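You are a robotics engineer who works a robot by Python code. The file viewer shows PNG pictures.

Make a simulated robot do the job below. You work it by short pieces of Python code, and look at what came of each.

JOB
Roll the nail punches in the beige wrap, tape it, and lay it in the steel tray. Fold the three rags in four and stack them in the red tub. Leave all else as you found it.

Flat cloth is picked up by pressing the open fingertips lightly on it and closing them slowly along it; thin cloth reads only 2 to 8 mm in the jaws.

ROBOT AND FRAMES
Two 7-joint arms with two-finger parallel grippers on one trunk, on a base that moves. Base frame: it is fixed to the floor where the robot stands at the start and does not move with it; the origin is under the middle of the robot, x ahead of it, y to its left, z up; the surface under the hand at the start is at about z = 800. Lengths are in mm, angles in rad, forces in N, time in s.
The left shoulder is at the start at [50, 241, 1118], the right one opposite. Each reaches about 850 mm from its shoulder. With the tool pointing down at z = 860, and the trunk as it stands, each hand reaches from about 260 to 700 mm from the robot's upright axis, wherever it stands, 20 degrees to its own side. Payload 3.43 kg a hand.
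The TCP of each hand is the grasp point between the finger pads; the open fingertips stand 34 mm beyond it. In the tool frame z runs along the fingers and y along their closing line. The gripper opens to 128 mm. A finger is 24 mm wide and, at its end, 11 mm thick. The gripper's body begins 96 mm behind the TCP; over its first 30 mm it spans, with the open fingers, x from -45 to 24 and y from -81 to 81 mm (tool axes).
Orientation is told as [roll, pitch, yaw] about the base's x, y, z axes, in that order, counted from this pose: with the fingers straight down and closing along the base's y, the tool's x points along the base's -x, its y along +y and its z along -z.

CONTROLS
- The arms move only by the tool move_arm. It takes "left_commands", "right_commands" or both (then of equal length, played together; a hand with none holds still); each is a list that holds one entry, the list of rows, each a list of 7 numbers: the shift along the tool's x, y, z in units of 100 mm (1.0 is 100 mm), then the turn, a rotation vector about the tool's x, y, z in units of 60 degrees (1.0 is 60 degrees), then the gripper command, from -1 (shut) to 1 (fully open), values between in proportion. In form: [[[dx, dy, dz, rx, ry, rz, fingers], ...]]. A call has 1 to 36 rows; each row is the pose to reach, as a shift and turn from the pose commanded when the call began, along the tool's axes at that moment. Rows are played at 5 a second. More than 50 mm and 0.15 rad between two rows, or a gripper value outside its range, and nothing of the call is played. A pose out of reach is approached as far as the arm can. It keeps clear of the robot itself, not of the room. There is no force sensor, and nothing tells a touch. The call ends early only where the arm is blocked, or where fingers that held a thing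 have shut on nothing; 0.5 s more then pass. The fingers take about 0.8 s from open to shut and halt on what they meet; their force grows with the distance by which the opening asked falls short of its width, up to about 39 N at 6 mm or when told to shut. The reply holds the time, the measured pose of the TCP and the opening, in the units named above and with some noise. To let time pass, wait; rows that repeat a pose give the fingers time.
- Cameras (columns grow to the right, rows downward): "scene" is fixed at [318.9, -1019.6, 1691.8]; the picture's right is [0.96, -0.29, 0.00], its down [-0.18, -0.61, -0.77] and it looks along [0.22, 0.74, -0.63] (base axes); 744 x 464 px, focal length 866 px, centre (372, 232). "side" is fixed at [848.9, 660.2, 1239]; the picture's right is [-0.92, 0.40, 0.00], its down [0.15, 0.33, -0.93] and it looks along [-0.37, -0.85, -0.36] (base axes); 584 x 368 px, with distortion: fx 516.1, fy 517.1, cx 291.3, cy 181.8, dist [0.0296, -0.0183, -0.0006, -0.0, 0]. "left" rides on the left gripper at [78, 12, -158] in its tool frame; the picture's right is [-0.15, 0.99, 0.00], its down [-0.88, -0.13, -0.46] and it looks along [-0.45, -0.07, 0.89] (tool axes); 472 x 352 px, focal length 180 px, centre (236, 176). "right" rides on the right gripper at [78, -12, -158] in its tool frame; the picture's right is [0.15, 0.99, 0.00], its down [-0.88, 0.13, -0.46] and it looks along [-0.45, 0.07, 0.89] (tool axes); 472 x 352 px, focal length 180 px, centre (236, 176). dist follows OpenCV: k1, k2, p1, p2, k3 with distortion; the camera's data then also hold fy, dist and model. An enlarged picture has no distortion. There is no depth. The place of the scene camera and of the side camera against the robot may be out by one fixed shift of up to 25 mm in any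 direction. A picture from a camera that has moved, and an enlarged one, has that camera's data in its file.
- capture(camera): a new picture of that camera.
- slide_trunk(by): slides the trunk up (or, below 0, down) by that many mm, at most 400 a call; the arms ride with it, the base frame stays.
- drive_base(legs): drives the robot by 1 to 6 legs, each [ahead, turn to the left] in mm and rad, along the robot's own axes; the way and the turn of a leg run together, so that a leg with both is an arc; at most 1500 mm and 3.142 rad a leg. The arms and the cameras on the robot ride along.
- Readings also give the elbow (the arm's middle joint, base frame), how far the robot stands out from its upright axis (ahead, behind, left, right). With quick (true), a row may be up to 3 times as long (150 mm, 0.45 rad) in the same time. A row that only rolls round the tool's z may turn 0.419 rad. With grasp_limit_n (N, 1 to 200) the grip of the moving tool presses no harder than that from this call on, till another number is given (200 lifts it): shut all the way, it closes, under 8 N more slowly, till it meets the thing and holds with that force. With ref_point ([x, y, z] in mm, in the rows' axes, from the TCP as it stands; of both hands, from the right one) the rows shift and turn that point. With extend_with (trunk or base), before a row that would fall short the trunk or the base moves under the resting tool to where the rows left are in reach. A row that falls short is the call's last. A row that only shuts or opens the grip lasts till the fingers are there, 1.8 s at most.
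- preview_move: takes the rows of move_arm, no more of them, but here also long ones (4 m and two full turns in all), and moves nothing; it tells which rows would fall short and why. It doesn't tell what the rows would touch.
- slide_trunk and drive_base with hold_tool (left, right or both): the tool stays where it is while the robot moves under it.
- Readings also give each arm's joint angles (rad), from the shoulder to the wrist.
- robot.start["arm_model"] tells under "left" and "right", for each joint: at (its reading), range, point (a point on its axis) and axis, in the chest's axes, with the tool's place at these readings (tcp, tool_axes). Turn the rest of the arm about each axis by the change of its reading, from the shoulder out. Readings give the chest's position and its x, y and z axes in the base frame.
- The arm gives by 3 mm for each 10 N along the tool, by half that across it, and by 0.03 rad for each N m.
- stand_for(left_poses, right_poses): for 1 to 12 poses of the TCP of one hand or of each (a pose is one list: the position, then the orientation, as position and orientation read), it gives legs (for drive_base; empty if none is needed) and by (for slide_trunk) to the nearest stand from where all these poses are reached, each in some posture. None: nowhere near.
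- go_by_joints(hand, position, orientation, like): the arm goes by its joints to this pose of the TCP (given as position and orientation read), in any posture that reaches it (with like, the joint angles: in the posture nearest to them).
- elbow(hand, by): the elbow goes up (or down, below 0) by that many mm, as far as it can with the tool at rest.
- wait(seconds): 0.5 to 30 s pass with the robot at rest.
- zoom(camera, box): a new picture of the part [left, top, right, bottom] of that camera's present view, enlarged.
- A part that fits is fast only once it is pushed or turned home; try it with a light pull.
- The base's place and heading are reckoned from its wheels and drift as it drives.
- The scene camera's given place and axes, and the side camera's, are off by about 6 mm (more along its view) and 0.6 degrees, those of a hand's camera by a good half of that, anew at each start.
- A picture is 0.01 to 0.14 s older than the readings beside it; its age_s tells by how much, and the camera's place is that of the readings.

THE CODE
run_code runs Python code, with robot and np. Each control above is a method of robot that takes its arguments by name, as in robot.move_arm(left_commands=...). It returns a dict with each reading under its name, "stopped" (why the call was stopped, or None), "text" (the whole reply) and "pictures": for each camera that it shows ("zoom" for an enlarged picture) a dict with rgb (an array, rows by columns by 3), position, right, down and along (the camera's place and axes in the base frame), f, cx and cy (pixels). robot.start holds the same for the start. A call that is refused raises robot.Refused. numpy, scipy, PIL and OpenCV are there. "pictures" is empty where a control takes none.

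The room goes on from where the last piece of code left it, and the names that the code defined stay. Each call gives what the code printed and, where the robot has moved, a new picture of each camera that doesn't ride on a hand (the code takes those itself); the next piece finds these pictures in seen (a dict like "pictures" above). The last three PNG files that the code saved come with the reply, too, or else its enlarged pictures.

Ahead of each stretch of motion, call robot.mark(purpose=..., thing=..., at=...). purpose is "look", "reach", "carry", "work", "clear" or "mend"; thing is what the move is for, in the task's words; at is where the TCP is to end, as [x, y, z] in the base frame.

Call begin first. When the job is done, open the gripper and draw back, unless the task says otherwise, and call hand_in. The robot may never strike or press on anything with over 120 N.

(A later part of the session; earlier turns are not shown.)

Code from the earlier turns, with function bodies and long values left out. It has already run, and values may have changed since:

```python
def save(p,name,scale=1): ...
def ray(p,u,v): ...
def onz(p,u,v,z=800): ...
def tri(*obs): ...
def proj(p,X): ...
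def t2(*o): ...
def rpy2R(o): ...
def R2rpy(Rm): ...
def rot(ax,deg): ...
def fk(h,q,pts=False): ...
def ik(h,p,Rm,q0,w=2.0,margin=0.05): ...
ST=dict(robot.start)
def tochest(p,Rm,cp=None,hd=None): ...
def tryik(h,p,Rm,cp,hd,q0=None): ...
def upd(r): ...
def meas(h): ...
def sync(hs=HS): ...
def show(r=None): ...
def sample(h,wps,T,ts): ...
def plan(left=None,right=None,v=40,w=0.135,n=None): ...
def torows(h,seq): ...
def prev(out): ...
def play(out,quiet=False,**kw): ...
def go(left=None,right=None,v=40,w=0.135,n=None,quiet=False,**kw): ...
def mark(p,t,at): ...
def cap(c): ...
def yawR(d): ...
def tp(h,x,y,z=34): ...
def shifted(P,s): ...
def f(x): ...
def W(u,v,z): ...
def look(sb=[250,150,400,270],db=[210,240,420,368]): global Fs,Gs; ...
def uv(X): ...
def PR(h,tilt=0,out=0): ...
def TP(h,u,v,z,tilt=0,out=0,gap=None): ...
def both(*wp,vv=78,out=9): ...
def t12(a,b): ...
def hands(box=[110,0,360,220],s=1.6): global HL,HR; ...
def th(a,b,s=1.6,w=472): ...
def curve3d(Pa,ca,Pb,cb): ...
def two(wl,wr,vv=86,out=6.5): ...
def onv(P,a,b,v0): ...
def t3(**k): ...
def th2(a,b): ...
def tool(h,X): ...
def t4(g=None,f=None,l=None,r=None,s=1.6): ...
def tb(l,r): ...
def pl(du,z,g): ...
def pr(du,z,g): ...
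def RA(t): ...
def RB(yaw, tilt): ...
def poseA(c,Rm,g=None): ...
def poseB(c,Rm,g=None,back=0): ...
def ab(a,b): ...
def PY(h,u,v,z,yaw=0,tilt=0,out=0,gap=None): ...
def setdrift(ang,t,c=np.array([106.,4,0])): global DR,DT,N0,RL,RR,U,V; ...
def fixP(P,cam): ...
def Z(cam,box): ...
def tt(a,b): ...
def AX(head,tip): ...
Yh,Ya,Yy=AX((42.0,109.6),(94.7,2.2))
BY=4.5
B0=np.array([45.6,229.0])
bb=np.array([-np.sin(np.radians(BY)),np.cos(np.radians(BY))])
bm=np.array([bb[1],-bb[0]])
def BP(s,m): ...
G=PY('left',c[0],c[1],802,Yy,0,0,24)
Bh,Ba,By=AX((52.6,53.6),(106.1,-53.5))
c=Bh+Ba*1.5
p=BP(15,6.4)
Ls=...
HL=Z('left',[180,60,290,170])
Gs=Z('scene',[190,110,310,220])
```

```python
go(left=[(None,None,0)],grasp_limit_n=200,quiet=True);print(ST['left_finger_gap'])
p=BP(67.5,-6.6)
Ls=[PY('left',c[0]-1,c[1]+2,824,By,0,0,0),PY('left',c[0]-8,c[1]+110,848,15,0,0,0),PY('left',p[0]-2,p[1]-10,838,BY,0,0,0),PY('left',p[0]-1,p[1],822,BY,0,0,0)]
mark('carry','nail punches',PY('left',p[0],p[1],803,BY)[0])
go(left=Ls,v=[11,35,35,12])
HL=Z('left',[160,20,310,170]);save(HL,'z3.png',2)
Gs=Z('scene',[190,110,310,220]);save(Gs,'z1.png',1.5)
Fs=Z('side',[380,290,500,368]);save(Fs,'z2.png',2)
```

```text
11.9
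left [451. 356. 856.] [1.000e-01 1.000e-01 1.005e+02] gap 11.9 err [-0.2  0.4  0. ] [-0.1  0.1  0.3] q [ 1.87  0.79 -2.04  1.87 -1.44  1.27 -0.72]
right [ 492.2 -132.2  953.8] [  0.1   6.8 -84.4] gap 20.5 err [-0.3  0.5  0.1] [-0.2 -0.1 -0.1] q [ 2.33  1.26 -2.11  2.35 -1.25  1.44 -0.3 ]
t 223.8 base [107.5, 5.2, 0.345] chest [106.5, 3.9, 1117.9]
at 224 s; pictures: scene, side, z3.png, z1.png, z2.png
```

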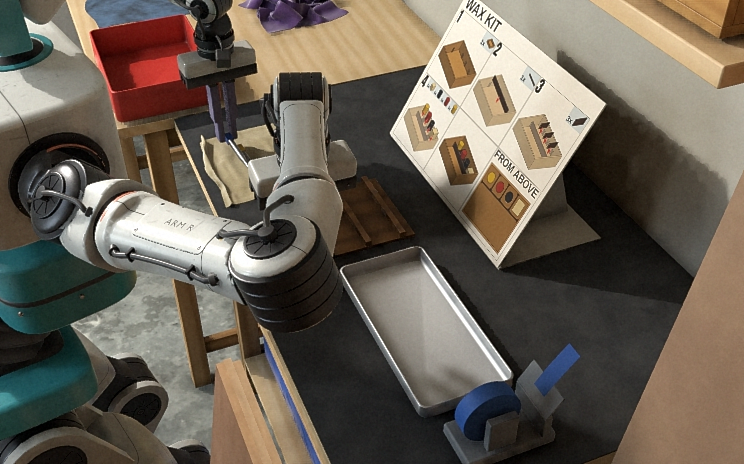

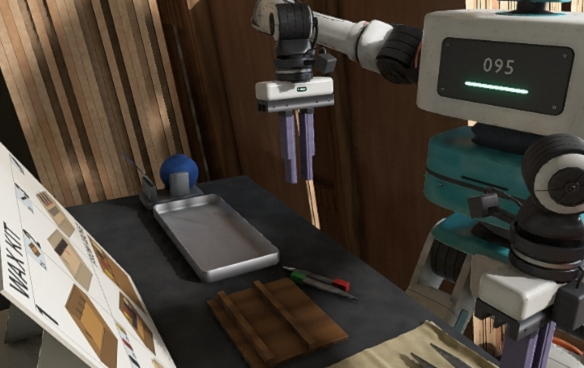

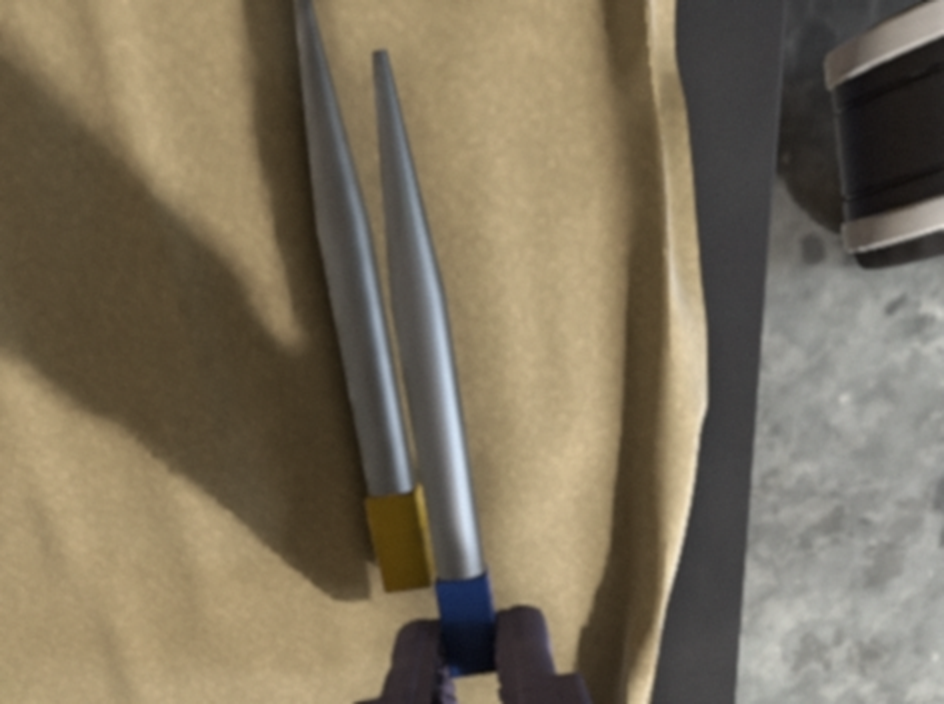

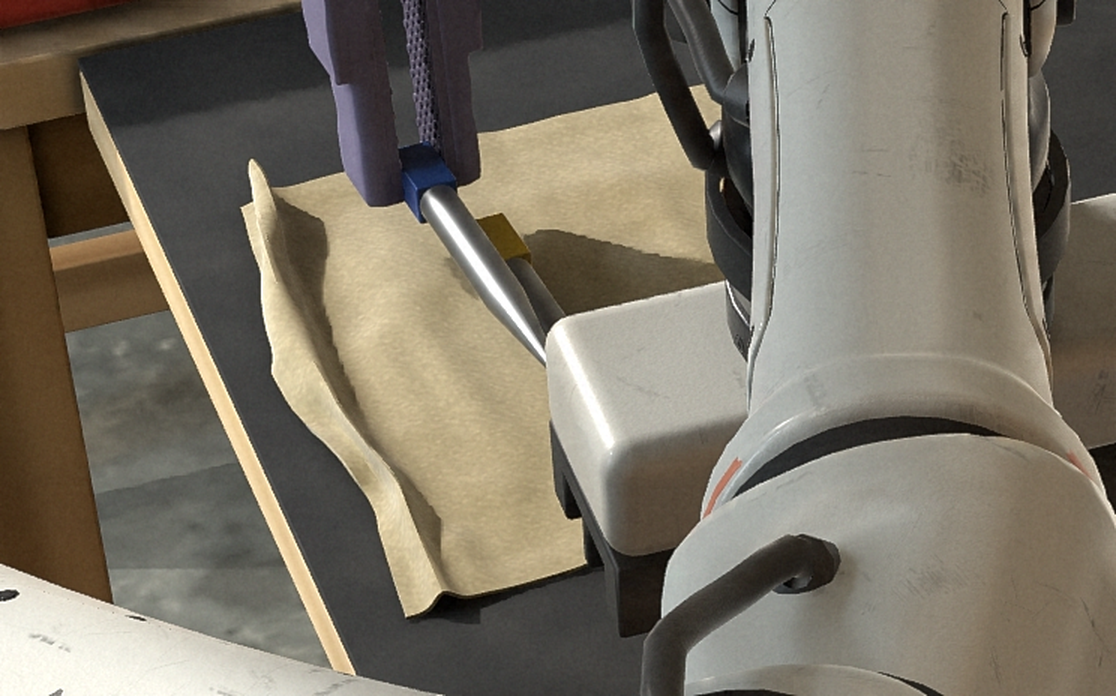

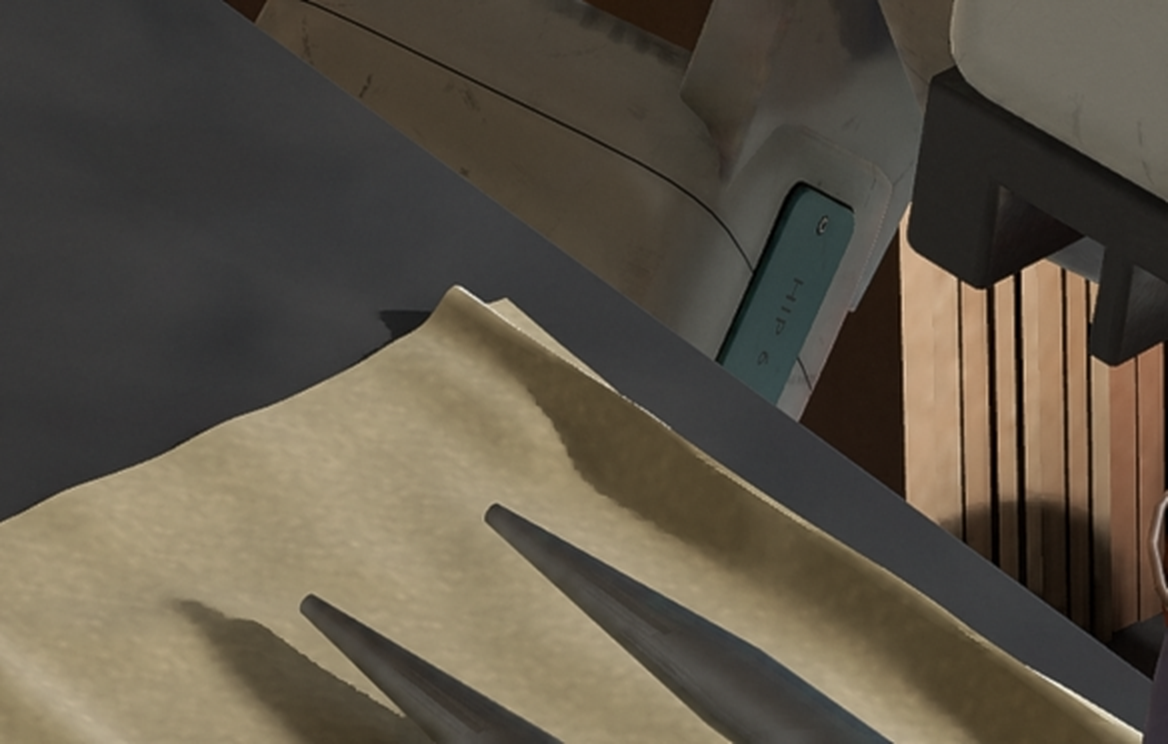

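```python
def sm(X):
    q=uv(X)[:2]-B0;return np.array([q@bb,q@bm,X[2]]).round(1)
X,e=tri((HL,381/2,51/2),(Fs,493/2,512/2));print('blue tip',sm(X),e,tool('left',X))
for n_,p,z in [('yh1',(386,591),813.3),('yh2',(428,587),813.3),('yb1',(367,497),813.3),('yb2',(413,491),813.3),('bb',(462,576),832.4),('bh',(472,672),832.4)]:
    X=onz(HL,p[0]/2,p[1]/2,z);print(n_,sm(X))
print('ytip',sm(onz(Fs,308/2,602/2,806.3)))
```

```text
blue tip [-50.8  -8.4 824.9] [0.0, 0.0] [118.8   1.1  31.3]
yh1 [ 50.8  11.4 813.3]
yh2 [ 51.2   1.  813.3]
yb1 [ 27.7  11.5 813.3]
yb2 [2.790e+01 6.000e-01 8.133e+02]
bb [ 44.1  -8.8 832.4]
bh [ 67.1  -7.7 832.4]
ytip [-66.9   7.3 806.3]
at 224 s; pictures: none, as the robot has not moved
```

```python
p=BP(66.5,-6.0)
go(left=[PY('left',p[0]-0.6,p[1],810,BY,0,0,0),PY('left',p[0],p[1],802.9,BY,0,0,0)],v=[10,6],quiet=True)
HL0=Z('left',[160,20,310,170])
Gt,Ga,Gy=AX((44.4,30.3),(100.9,-75.3));Gn=np.array([-Ga[1],Ga[0]]);print(Gy,Gn)
def GP(a,n,z,yaw,g): q=Gt+a*Ga+n*Gn;return PY('left',q[0],q[1],z,yaw,0,0,g)
Ls=[PY('left',p[0],p[1],803.1,BY,0,0,20),PY('left',p[0],p[1],826,BY,0,0,20),PY('left',40,110,848,20,0,0,20),GP(8,0,825,Gy-3,19),GP(10,1,803,Gy-4,19),GP(14,18,802,Gy-8,19)]
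mark('reach','nail punches',GP(50,9.3,802,Gy-9.6,18)[0])
go(left=Ls,v=[9,20,42,35,11,7],n=[2,1,1,1,1,1],grasp_limit_n=200)
HL=Z('left',[160,0,310,170]);save(np.hstack([HL0['rgb'],HL['rgb']]),'z3.png',1.6)
Fs=Z('side',[275,255,405,340]);save(Fs,'z2.png',2)
```

```text
28.14846852426164 [0.8817281  0.47175793]
left [512.   90.8 836.4] [  0.2  -0.2 115.9] gap 20.2 err [-0.1 -0.2  0.4] [0.1 0.3 0. ] q [ 1.75  0.   -1.92  1.52 -1.36  1.24 -0.02]
right [ 492.2 -132.2  953.7] [  0.1   6.8 -84.4] gap 20.5 err [-0.3  0.5 -0. ] [-0.2 -0.1 -0.1] q [ 2.33  1.26 -2.11  2.35 -1.25  1.44 -0.3 ]
t 228.9 base [107.5, 5.2, 0.345] chest [106.5, 3.9, 1118.7]
at 229 s; pictures: scene, side, z3.png, z2.png
```

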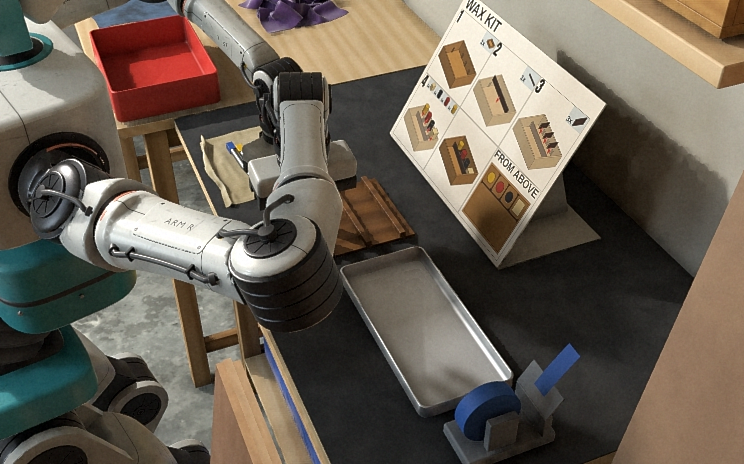

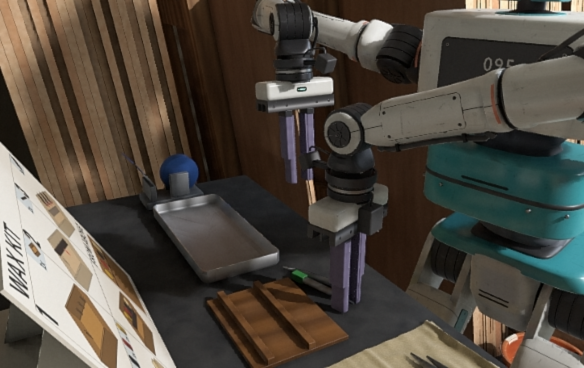

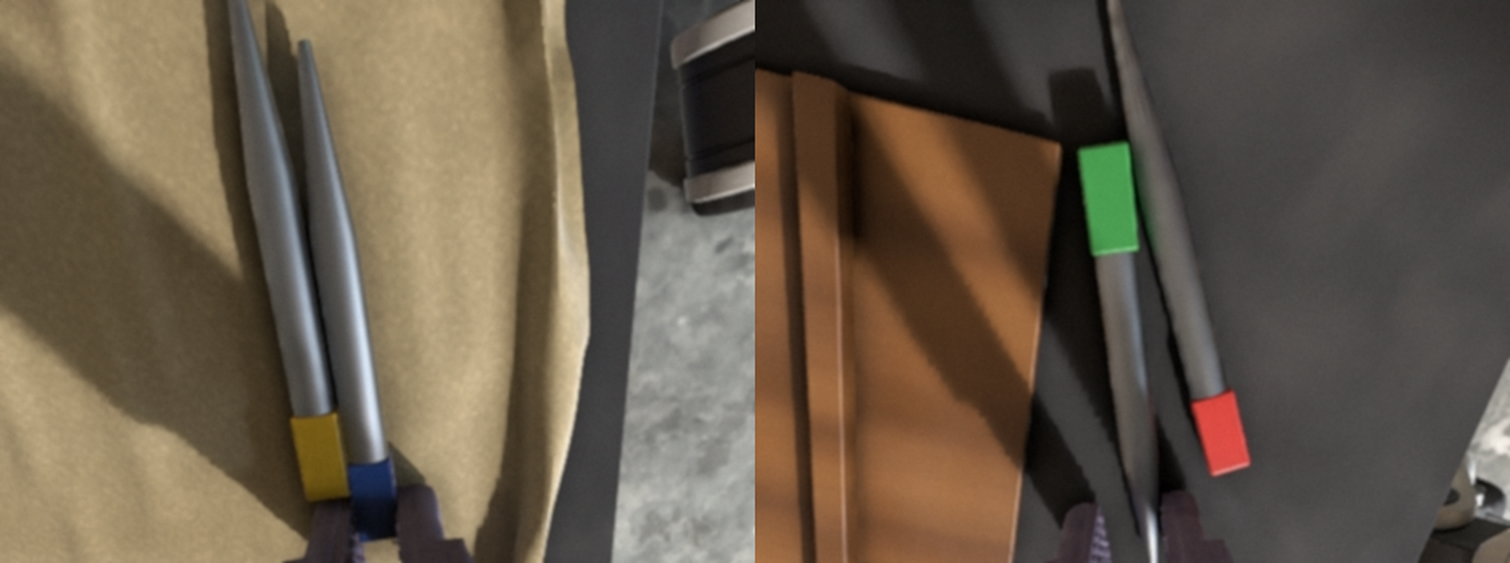

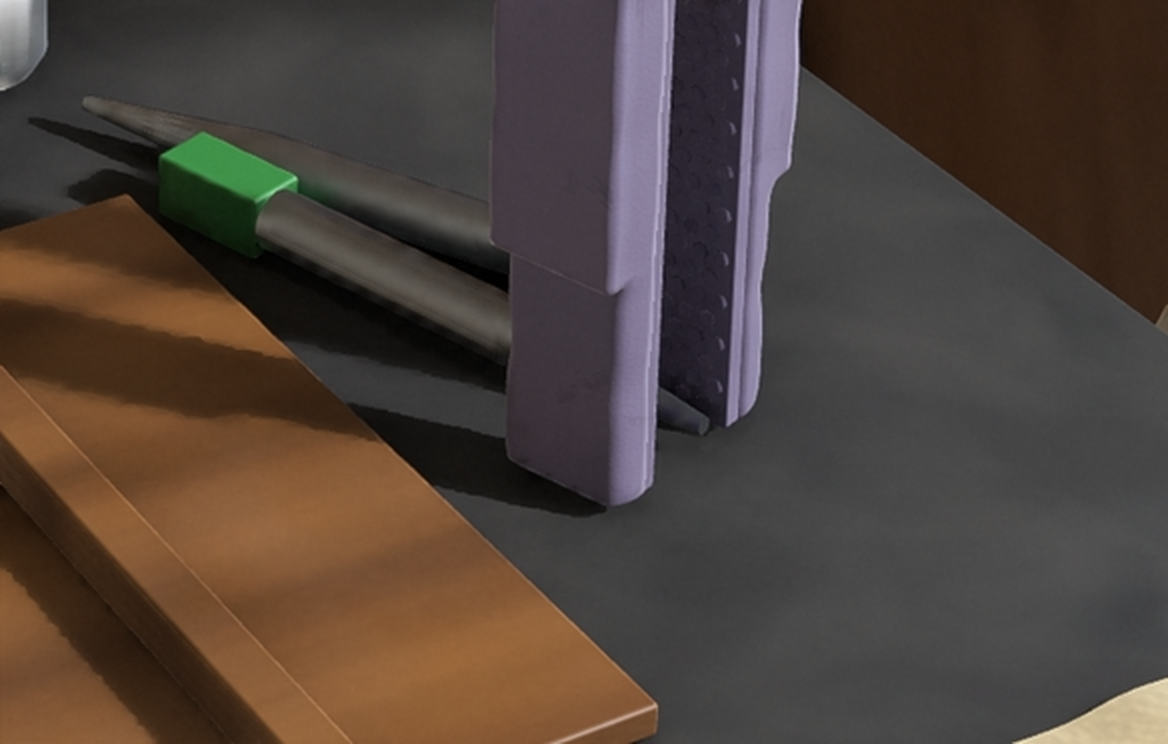

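```python
def hl(x,y,z): return onz(HL,x/1.6-472,y/1.6,z)
def gn(X): q=uv(X)[:2]-Gt;return np.array([q@Ga,q@Gn]).round(1)
for n_,p_,z in [('gh',(1104,145),812),('gb',(1115,253),812),('gtaper',(1152,555),806.5),('rh',(1231,470),812),('rb',(1213,396),812),('rtip',(1111,2),806.5)]:
    X=hl(*p_,z);print(n_,uv(X),gn(X))
X=onz(Fs,705/2,428/2,805.3);print(uv(X),gn(X))
for n_,p_,z in [('yh',(326,499),813.3),('yb',(311,416),813.3),('bb',(369,462),813.3),('bh',(379,538),813.3),('bt',(305,42),807.3)]:
    print(n_,sm(onz(HL0,p_[0]/1.6,p_[1]/1.6,z)))
```

```text
gh [ 95.8 -77.3 812. ] [119.1  -5.4]
gb [ 88.6 -54.7 812. ] [95.8 -1.1]
gtaper [ 59.   32.5 806.5] [ 4.9 13.9]
rh [ 41.7  -3.6 812. ] [ 28.6 -18.4]
rb [ 53.2 -24.2 812. ] [ 52.2 -18. ]
rtip [  99.5 -105.5  806.5] [145.7 -15.5]
[ 58.5  37.3 805.3] [ 0.5 15.7]
yh [ 51.6   7.2 813.3]
yb [ 27.9   6.9 813.3]
bb [ 42.6  -6.6 813.3]
bh [ 65.6  -6.1 813.3]
bt [-52.1  -6.5 807.3]
at 229 s; pictures: none, as the robot has not moved
```

```python
go(left=[GP(32,14,802,Gy-10,19),GP(49,10.3,802,Gy-11,18),(None,None,0)],v=[12,9,9],grasp_limit_n=30,quiet=True);print(ST['left_finger_gap'])
HL0=Z('left',[160,0,310,170])
q=Gt+49*Ga+10.3*Gn
p=BP(-19,7)
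Ls=[PY('left',q[0],q[1]+2,826,Gy-11,0,0,0),PY('left',q[0]-6,60,850,60,0,0,0),PY('left',58,150,855,130,0,0,0),PY('left',p[0],p[1]-3,838,180,0,0,0),PY('left',p[0],p[1],824,BY+180,0,0,0)]
o=plan(left=Ls,v=[13,35,35,30,10],w=0.145);prev(o)
mark('carry','nail punches',PY('left',p[0],p[1],815.7,BY+180)[0])
if ST['left_finger_gap']>8: play(o)
HL=Z('left',[160,40,310,190]);save(np.hstack([HL0['rgb'],HL['rgb']]),'z3.png',1.6)
Gs=Z('scene',[200,120,280,200]);save(Gs,'z1.png',1.5)
Fs=Z('side',[380,290,500,368]);save(Fs,'z2.png',2)
```

```text
12.2
25 rows: every row is in reach
left [480.9 272.6 857.6] [  0.   -0.2 -79.8] gap 12.2 err [-0.1 -0.3 -0.4] [-0.2 -0.  -0. ] q [ 2.05  0.43 -2.26  1.8  -1.2   1.04  2.52]
right [ 492.2 -132.2  953.7] [  0.    6.8 -84.4] gap 20.5 err [-0.3  0.5 -0. ] [-0.2 -0.  -0.1] q [ 2.33  1.26 -2.11  2.35 -1.25  1.44 -0.3 ]
t 236.4 base [107.5, 5.2, 0.345] chest [106.5, 3.9, 1118.7]
at 236 s; pictures: scene, side, z3.png, z1.png, z2.png
```

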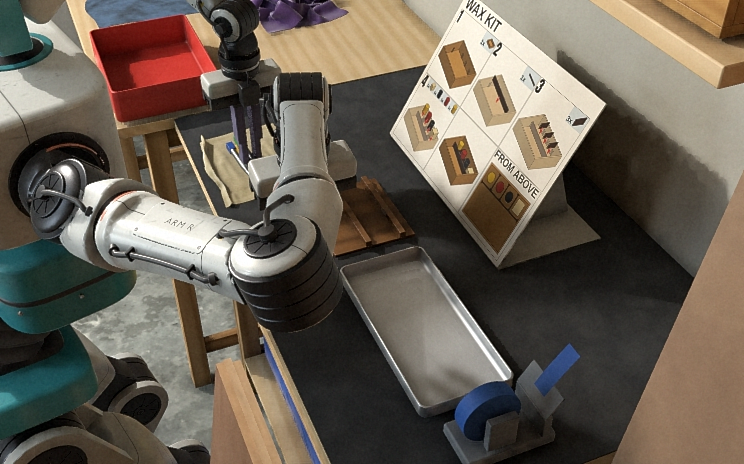

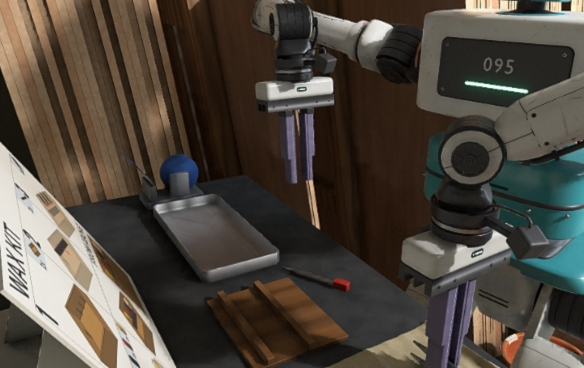

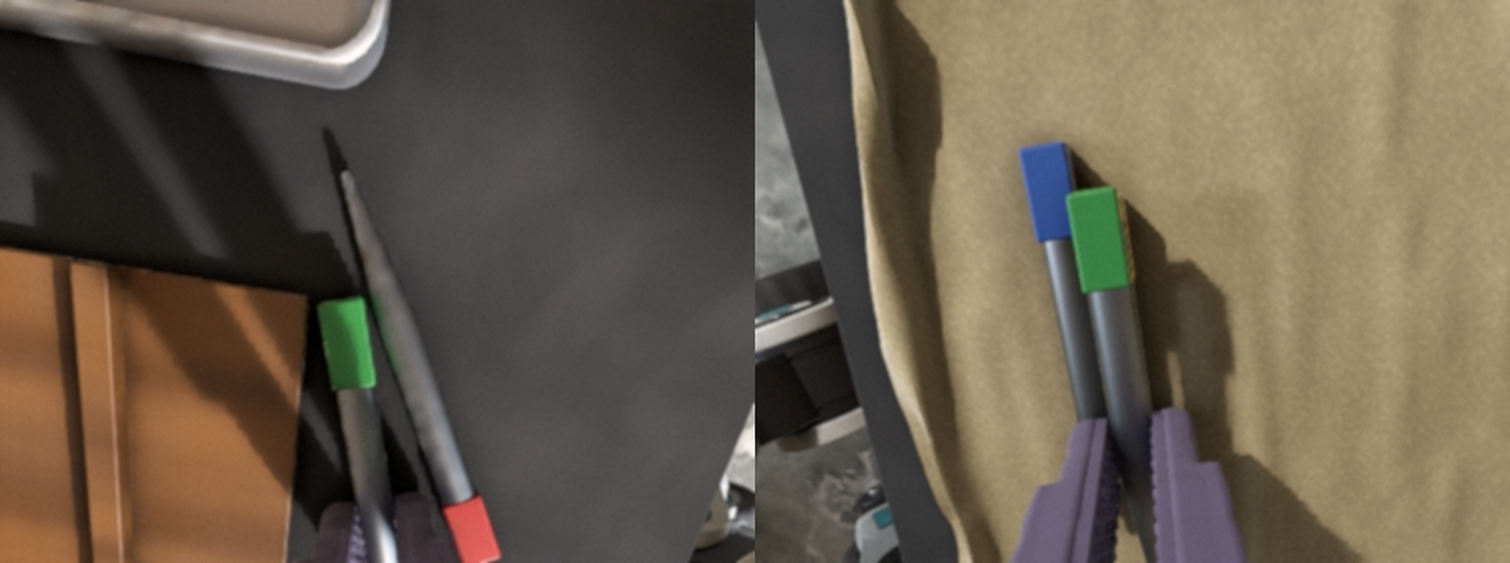

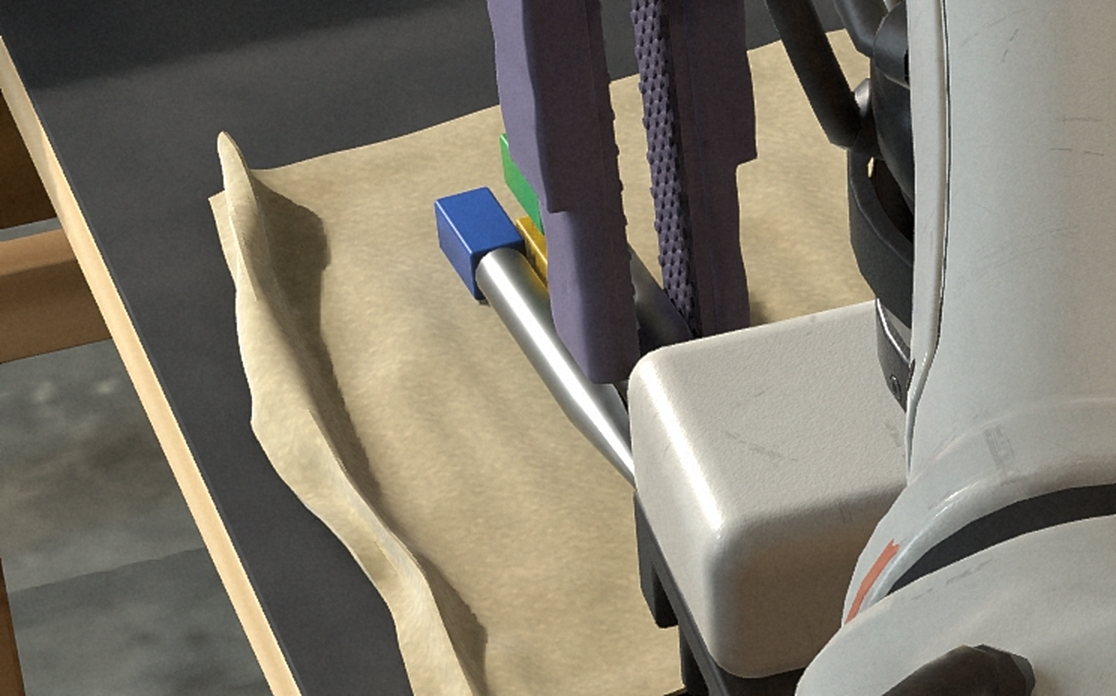

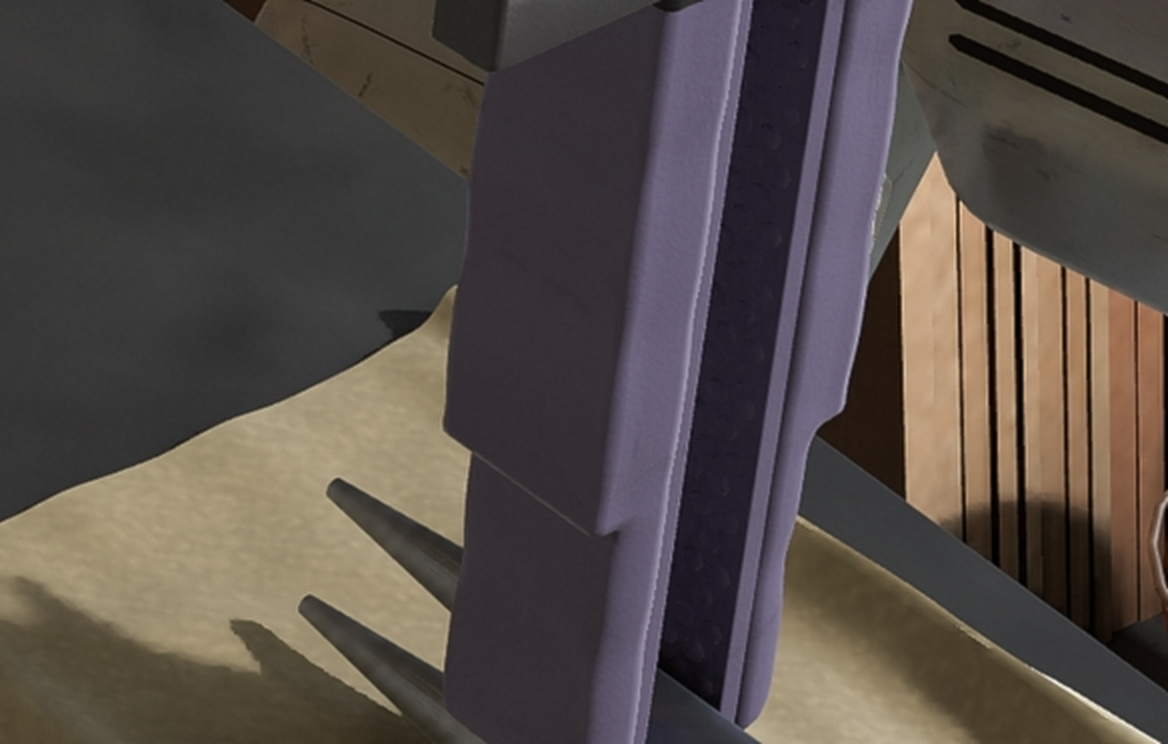

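```python
for n_,p_,z in [('gh',(1091,191),833.6),('gb',(1105,290),833.6),('bh',(1042,146),813.4),('bb',(1053,238),813.4),('yr1',(1127,200),813.4),('yr2',(1136,280),813.4)]:
    print(n_,sm(hl(*p_,z)))
print('hand',sm(tp('left',0,0)))
print('ytip',sm(onz(Fs,306/2,602/2,806.3)),'gtip',sm(onz(Fs,334/2,487/2,826.6)))
for p_,z in [((435,201),812.4),((486,187),812.4),((516,218),812.4),((500,136),832.4)]:
    print(sm(onz(Gs,p_[0]/1.5,p_[1]/1.5,z)))
for n_,p_,z in [('rh',(481,560),812),('rb',(462,502),812),('rtip',(345,175),806.3)]:
    print(n_,uv(onz(HL0,p_[0]/1.6,p_[1]/1.6,z)))
```

```text
gh [ 54.7   6.  833.6]
gb [ 31.3   5.6 833.6]
bh [ 66.6  -6.1 813.4]
bb [ 44.1  -7.9 813.4]
yr1 [ 50.5  14.1 813.4]
yr2 [ 29.5  13.5 813.4]
hand [-19.4   6.9 823.6]
ytip [-67.    7.6 806.3] gtip [-64.6   7.2 826.6]
[ 64.7 -14.6 812.4]
[ 65.   -3.  812.4]
[ 50.8  -1.2 812.4]
[ 52.4  -2.1 832.4]
rh [ 41.1  -6.4 812. ]
rb [ 51.9 -25.5 812. ]
rtip [ 100.6 -107.1  806.3]
at 236 s; pictures: none, as the robot has not moved
```

```python
p=BP(-22,7.7)
go(left=[PY('left',p[0],p[1],819,BY+180,0,0,0),PY('left',p[0],p[1],815.6,BY+180,0,0,0),PY('left',p[0],p[1],815.6,BY+180,0,0,19)],v=[5,3.5,5],n=[1,1,3],quiet=True,grasp_limit_n=200)
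HL0=Z('left',[160,40,310,190])
Rh,Ra,Ry=AX((39.9,-5.3),(100.6,-107.1))
Ls=[PY('left',p[0],p[1],838,BY+178,0,0,20),PY('left',50,120,860,110,0,0,22),PY('left',Rh[0],Rh[1]+8,838,Ry+6,0,0,22),PY('left',Rh[0],Rh[1],818,Ry,0,0,22)]
mark('reach','nail punches',PY('left',Rh[0],Rh[1],801.5,Ry)[0])
go(left=Ls,v=[15,35,35,14],w=0.145)
HL=Z('left',[160,20,310,170]);save(np.hstack([HL0['rgb'],HL['rgb']]),'z3.png',1.6)
Gs=Z('scene',[200,120,280,200]);save(Gs,'z1.png',1.5)
Fs=Z('side',[380,290,500,368]);save(Fs,'z2.png',2)
```

```text
left [487.8  56.7 852.4] [  0.2  -0.2 126.2] gap 22.0 err [-0.6  0.   0.4] [ 0.   0.3 -0.3] q [ 1.78 -0.05 -1.88  1.57 -1.34  1.26  0.27]
right [ 492.1 -132.1  953.9] [  0.1   6.8 -84.4] gap 20.5 err [-0.4  0.6  0.2] [-0.2 -0.1 -0.1] q [ 2.33  1.26 -2.11  2.35 -1.25  1.45 -0.3 ]
t 242.8 base [107.5, 5.2, 0.345] chest [106.4, 4.0, 1117.4]
at 243 s; pictures: scene, side, z3.png, z1.png, z2.png
```

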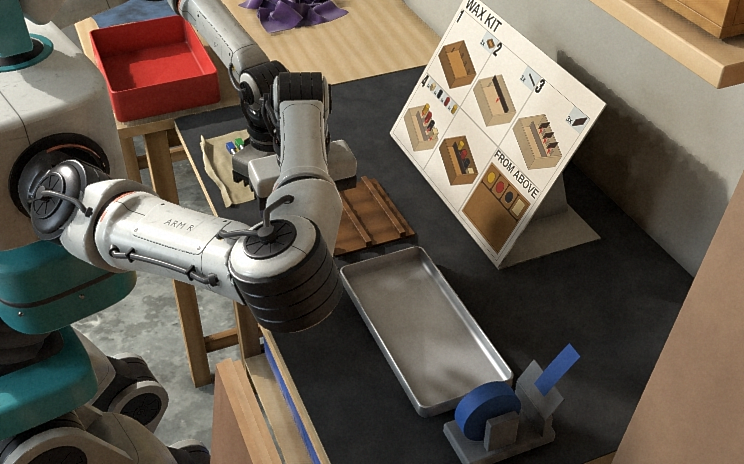

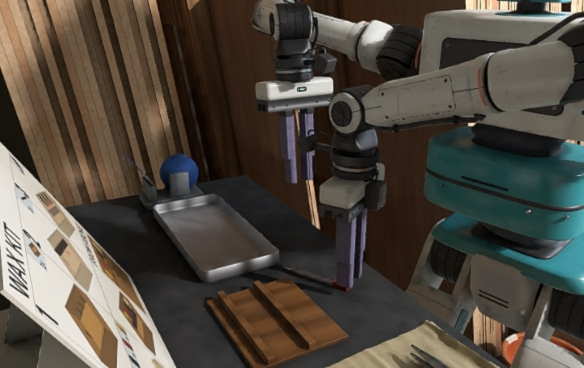

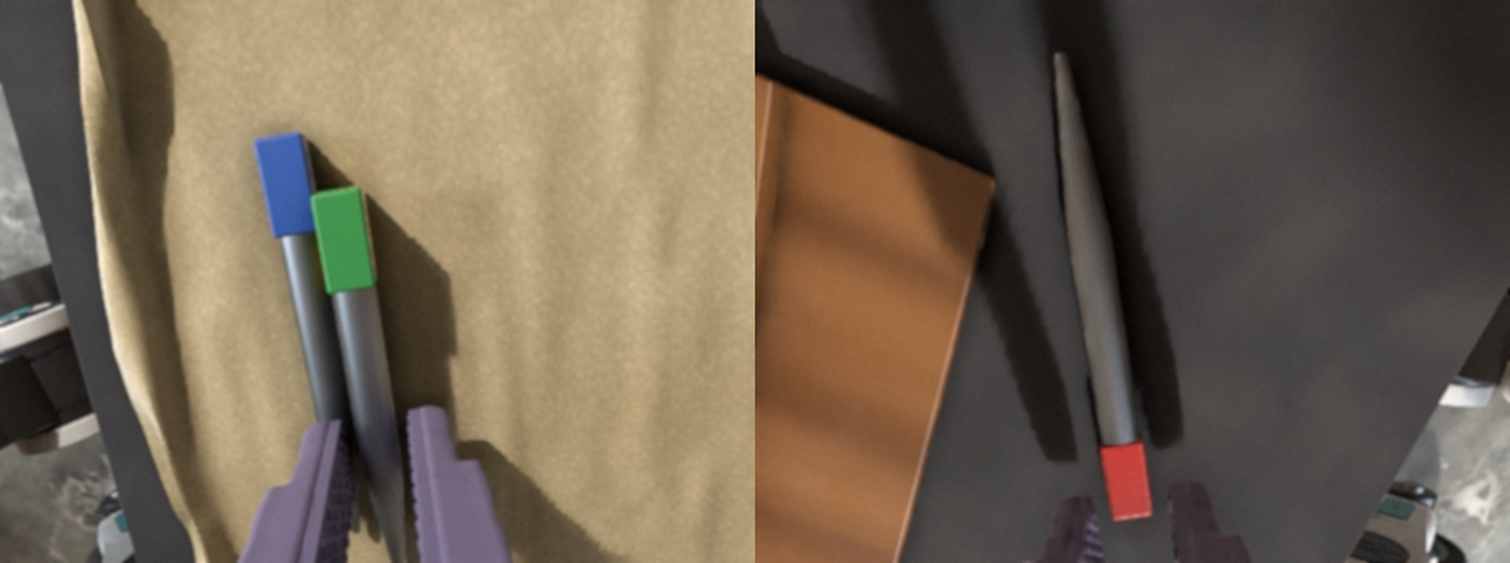

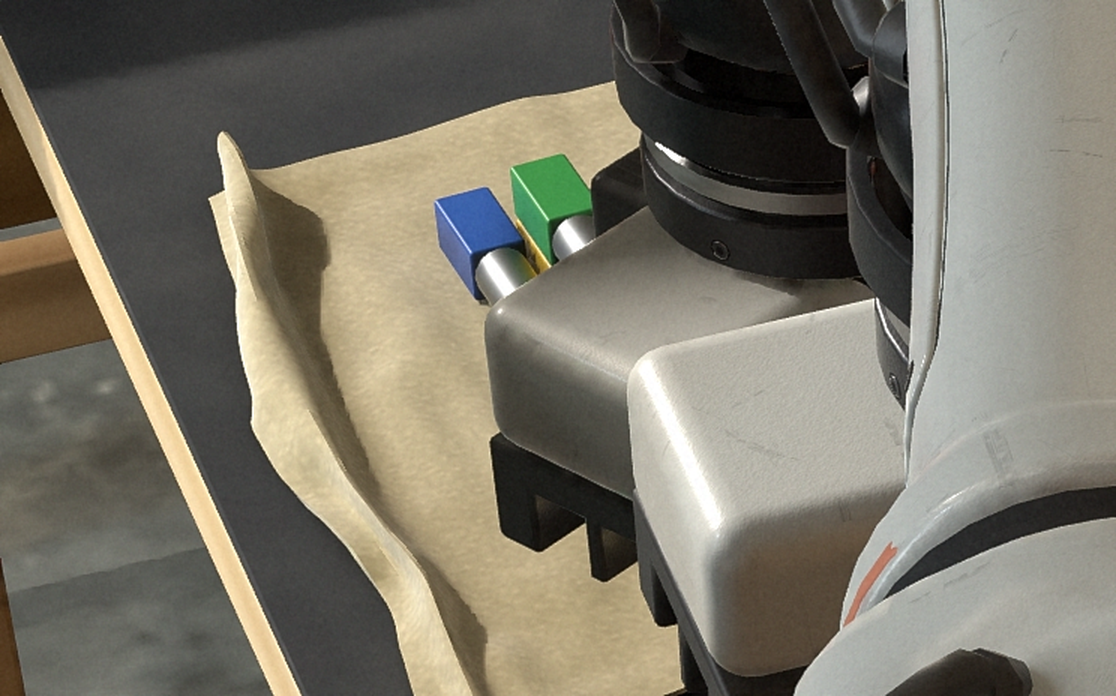

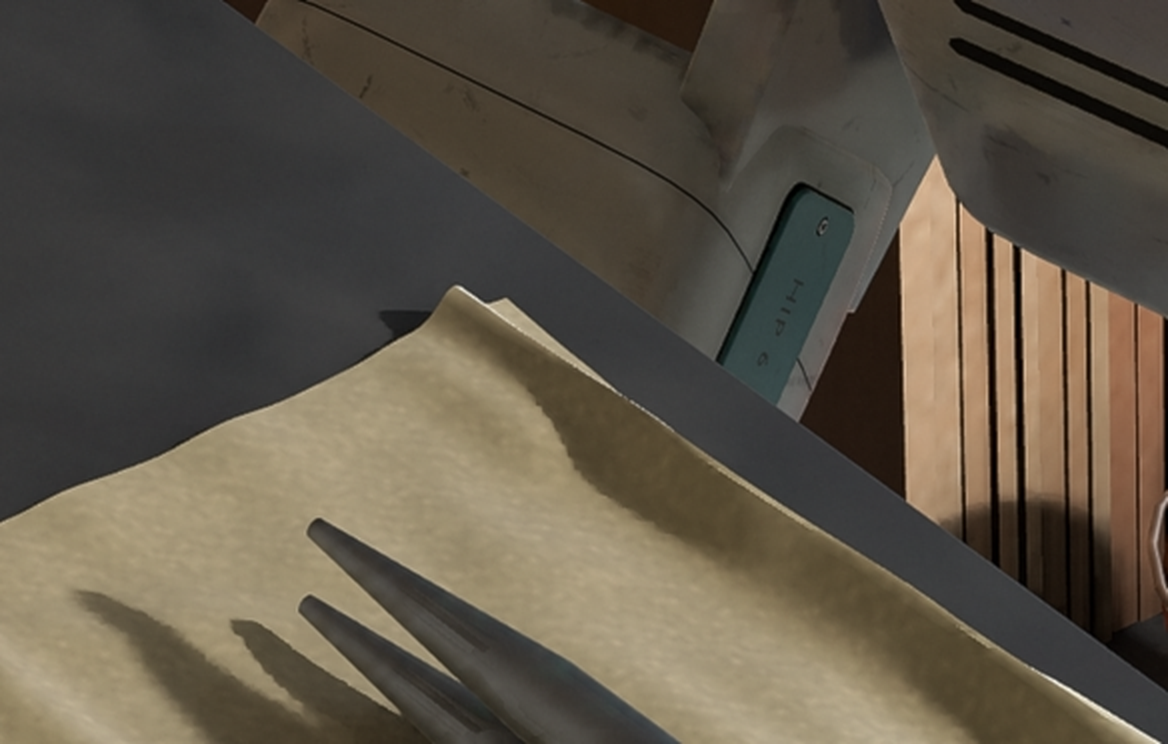

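```python
a_=uv(hl(1133,517,812))[:2];b_=uv(hl(1060,54,806.3))[:2];print(a_,b_)
Rh,Ra,Ry=AX(a_,b_);print(Ry)
c=Rh+Ra*0.5
go(left=[PY('left',c[0],c[1],809,Ry,0,0,22),PY('left',c[0],c[1],801.5,Ry,0,0,22),(None,None,0)],v=[10,8,8],grasp_limit_n=200,quiet=True);print(ST['left_finger_gap'])
p=BP(66.5,-6.0)
Ls=[PY('left',c[0]-2,c[1]+3,826,Ry,0,0,0),PY('left',26,140,858,15,0,0,0),PY('left',p[0]-3,p[1]-10,848,BY,0,0,0),PY('left',p[0]-1,p[1],831,BY,0,0,0)]
mark('carry','nail punches',PY('left',p[0],p[1],815,BY)[0])
if ST['left_finger_gap']>8: go(left=Ls,v=[12,38,38,12])
HL=Z('left',[160,20,310,170]);save(HL,'z3.png',2)
Gs=Z('scene',[200,120,280,200]);save(Gs,'z1.png',1.5)
Fs=Z('side',[380,290,500,368]);save(Fs,'z2.png',2)
```

```text
[39.7 -5.2] [ 100.1 -107.5]
30.55846616535872
11.9
left [451.8 355.4 864.9] [ 0.000e+00 -1.000e-01  1.002e+02] gap 11.9 err [-0.2  0.7 -0.1] [ 0.1  0.  -0. ] q [ 1.84  0.8  -1.98  1.87 -1.45  1.32 -0.72]
right [ 492.2 -132.1  953.7] [  0.    6.8 -84.4] gap 20.5 err [-0.3  0.6 -0. ] [-0.2 -0.  -0.1] q [ 2.33  1.26 -2.11  2.35 -1.25  1.44 -0.3 ]
t 247.5 base [107.5, 5.2, 0.345] chest [106.5, 4.1, 1118.8]
at 247 s; pictures: scene, side, z3.png, z1.png, z2.png
```

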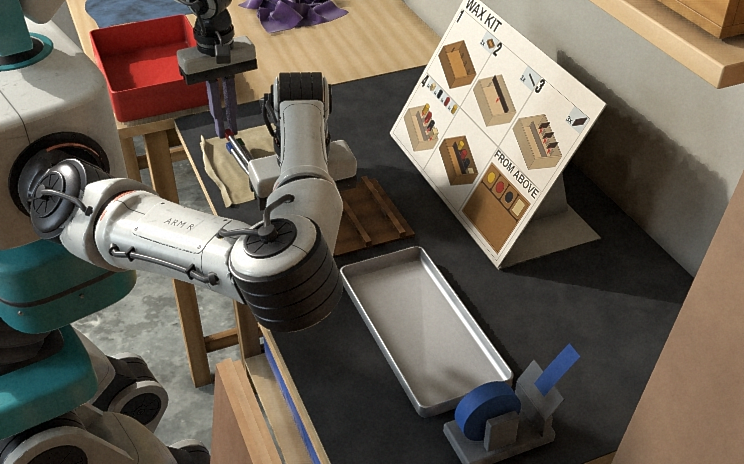

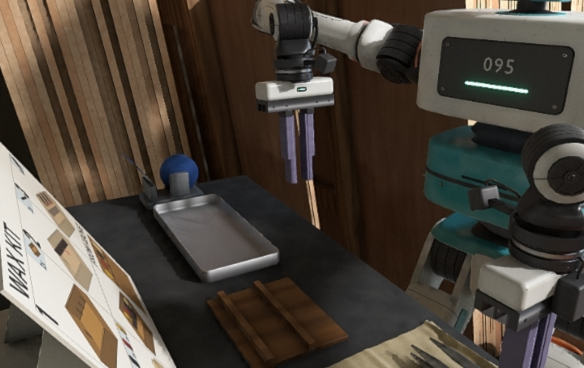

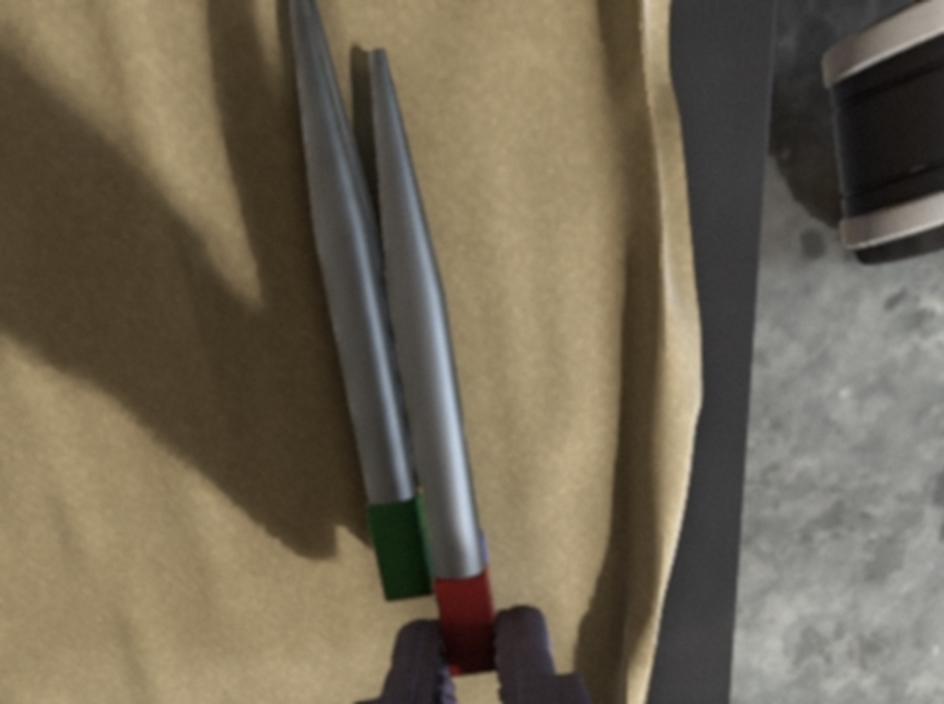

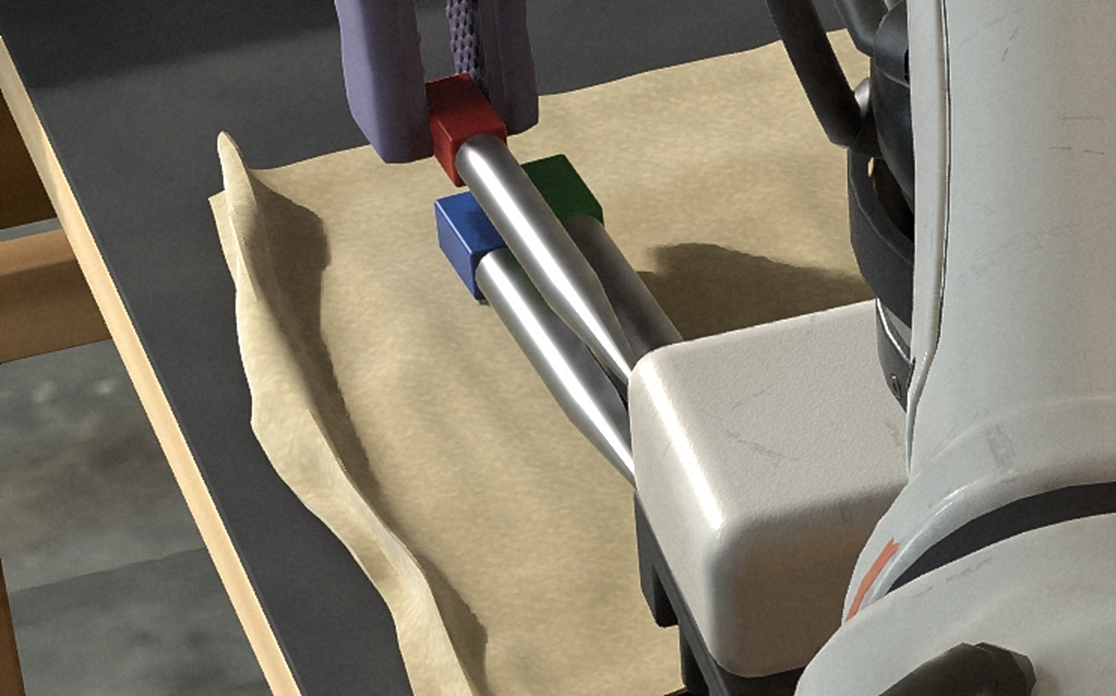

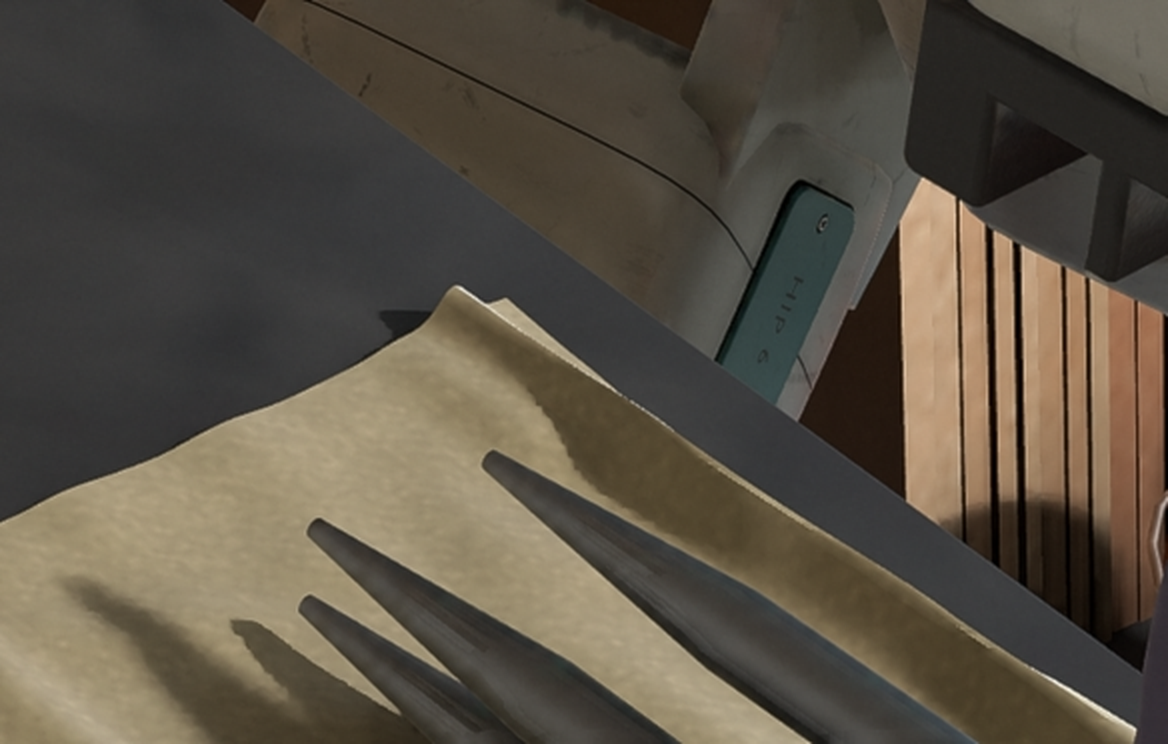

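```python
p=BP(66.3,-5.9)
go(left=[PY('left',p[0]-0.5,p[1],821,BY,0,0,0),PY('left',p[0],p[1],815.1,BY,0,0,0),PY('left',p[0],p[1],815.1,BY,0,0,19)],v=[10,4,5],n=[1,2,3],quiet=True,grasp_limit_n=200)
Ls=[PY('left',p[0]-1,p[1]+8,832,BY,0,1,20),PY('left',12,318,842,3,0,4,22),PY('left',-6,322,836,2,0,6,22),PY('left',-9,322,826,2,0,6,22)]
Rs=[PY('right',20,-160,918,0,0,7,22),PY('right',0,10,885,0,0,7,22),PY('right',-11,122,845,0,0,7,22),PY('right',-12,133,826,0,0,7,22)]
mark('reach','beige wrap',PY('left',-9,322,802,2,0,6)[0])
go(left=Ls,right=Rs,v=[18,45,35,14])
look([190,110,310,220],[380,270,530,368]);hands([140,0,330,190],1.6)
```

```text
left [406.8 381.1 859.6] [ 0.2  6.  97.7] gap 22.0 err [ 0.2  0.1 -0.2] [-0.   0.2 -0.1] q [ 1.83  1.03 -1.97  1.98 -1.43  1.29 -0.89]
right [423.5 185.  859.1] [  0.    6.7 -84.4] gap 20.5 err [ 0.1 -0.  -0.6] [-0.3 -0.  -0.1] q [ 1.94  0.04 -2.    1.8  -1.31  1.    0.3 ]
t 252.0 base [107.5, 5.2, 0.345] chest [106.5, 4.0, 1118.6]
at 252 s; pictures: scene, side, z1.png, z2.png, z3.png
```

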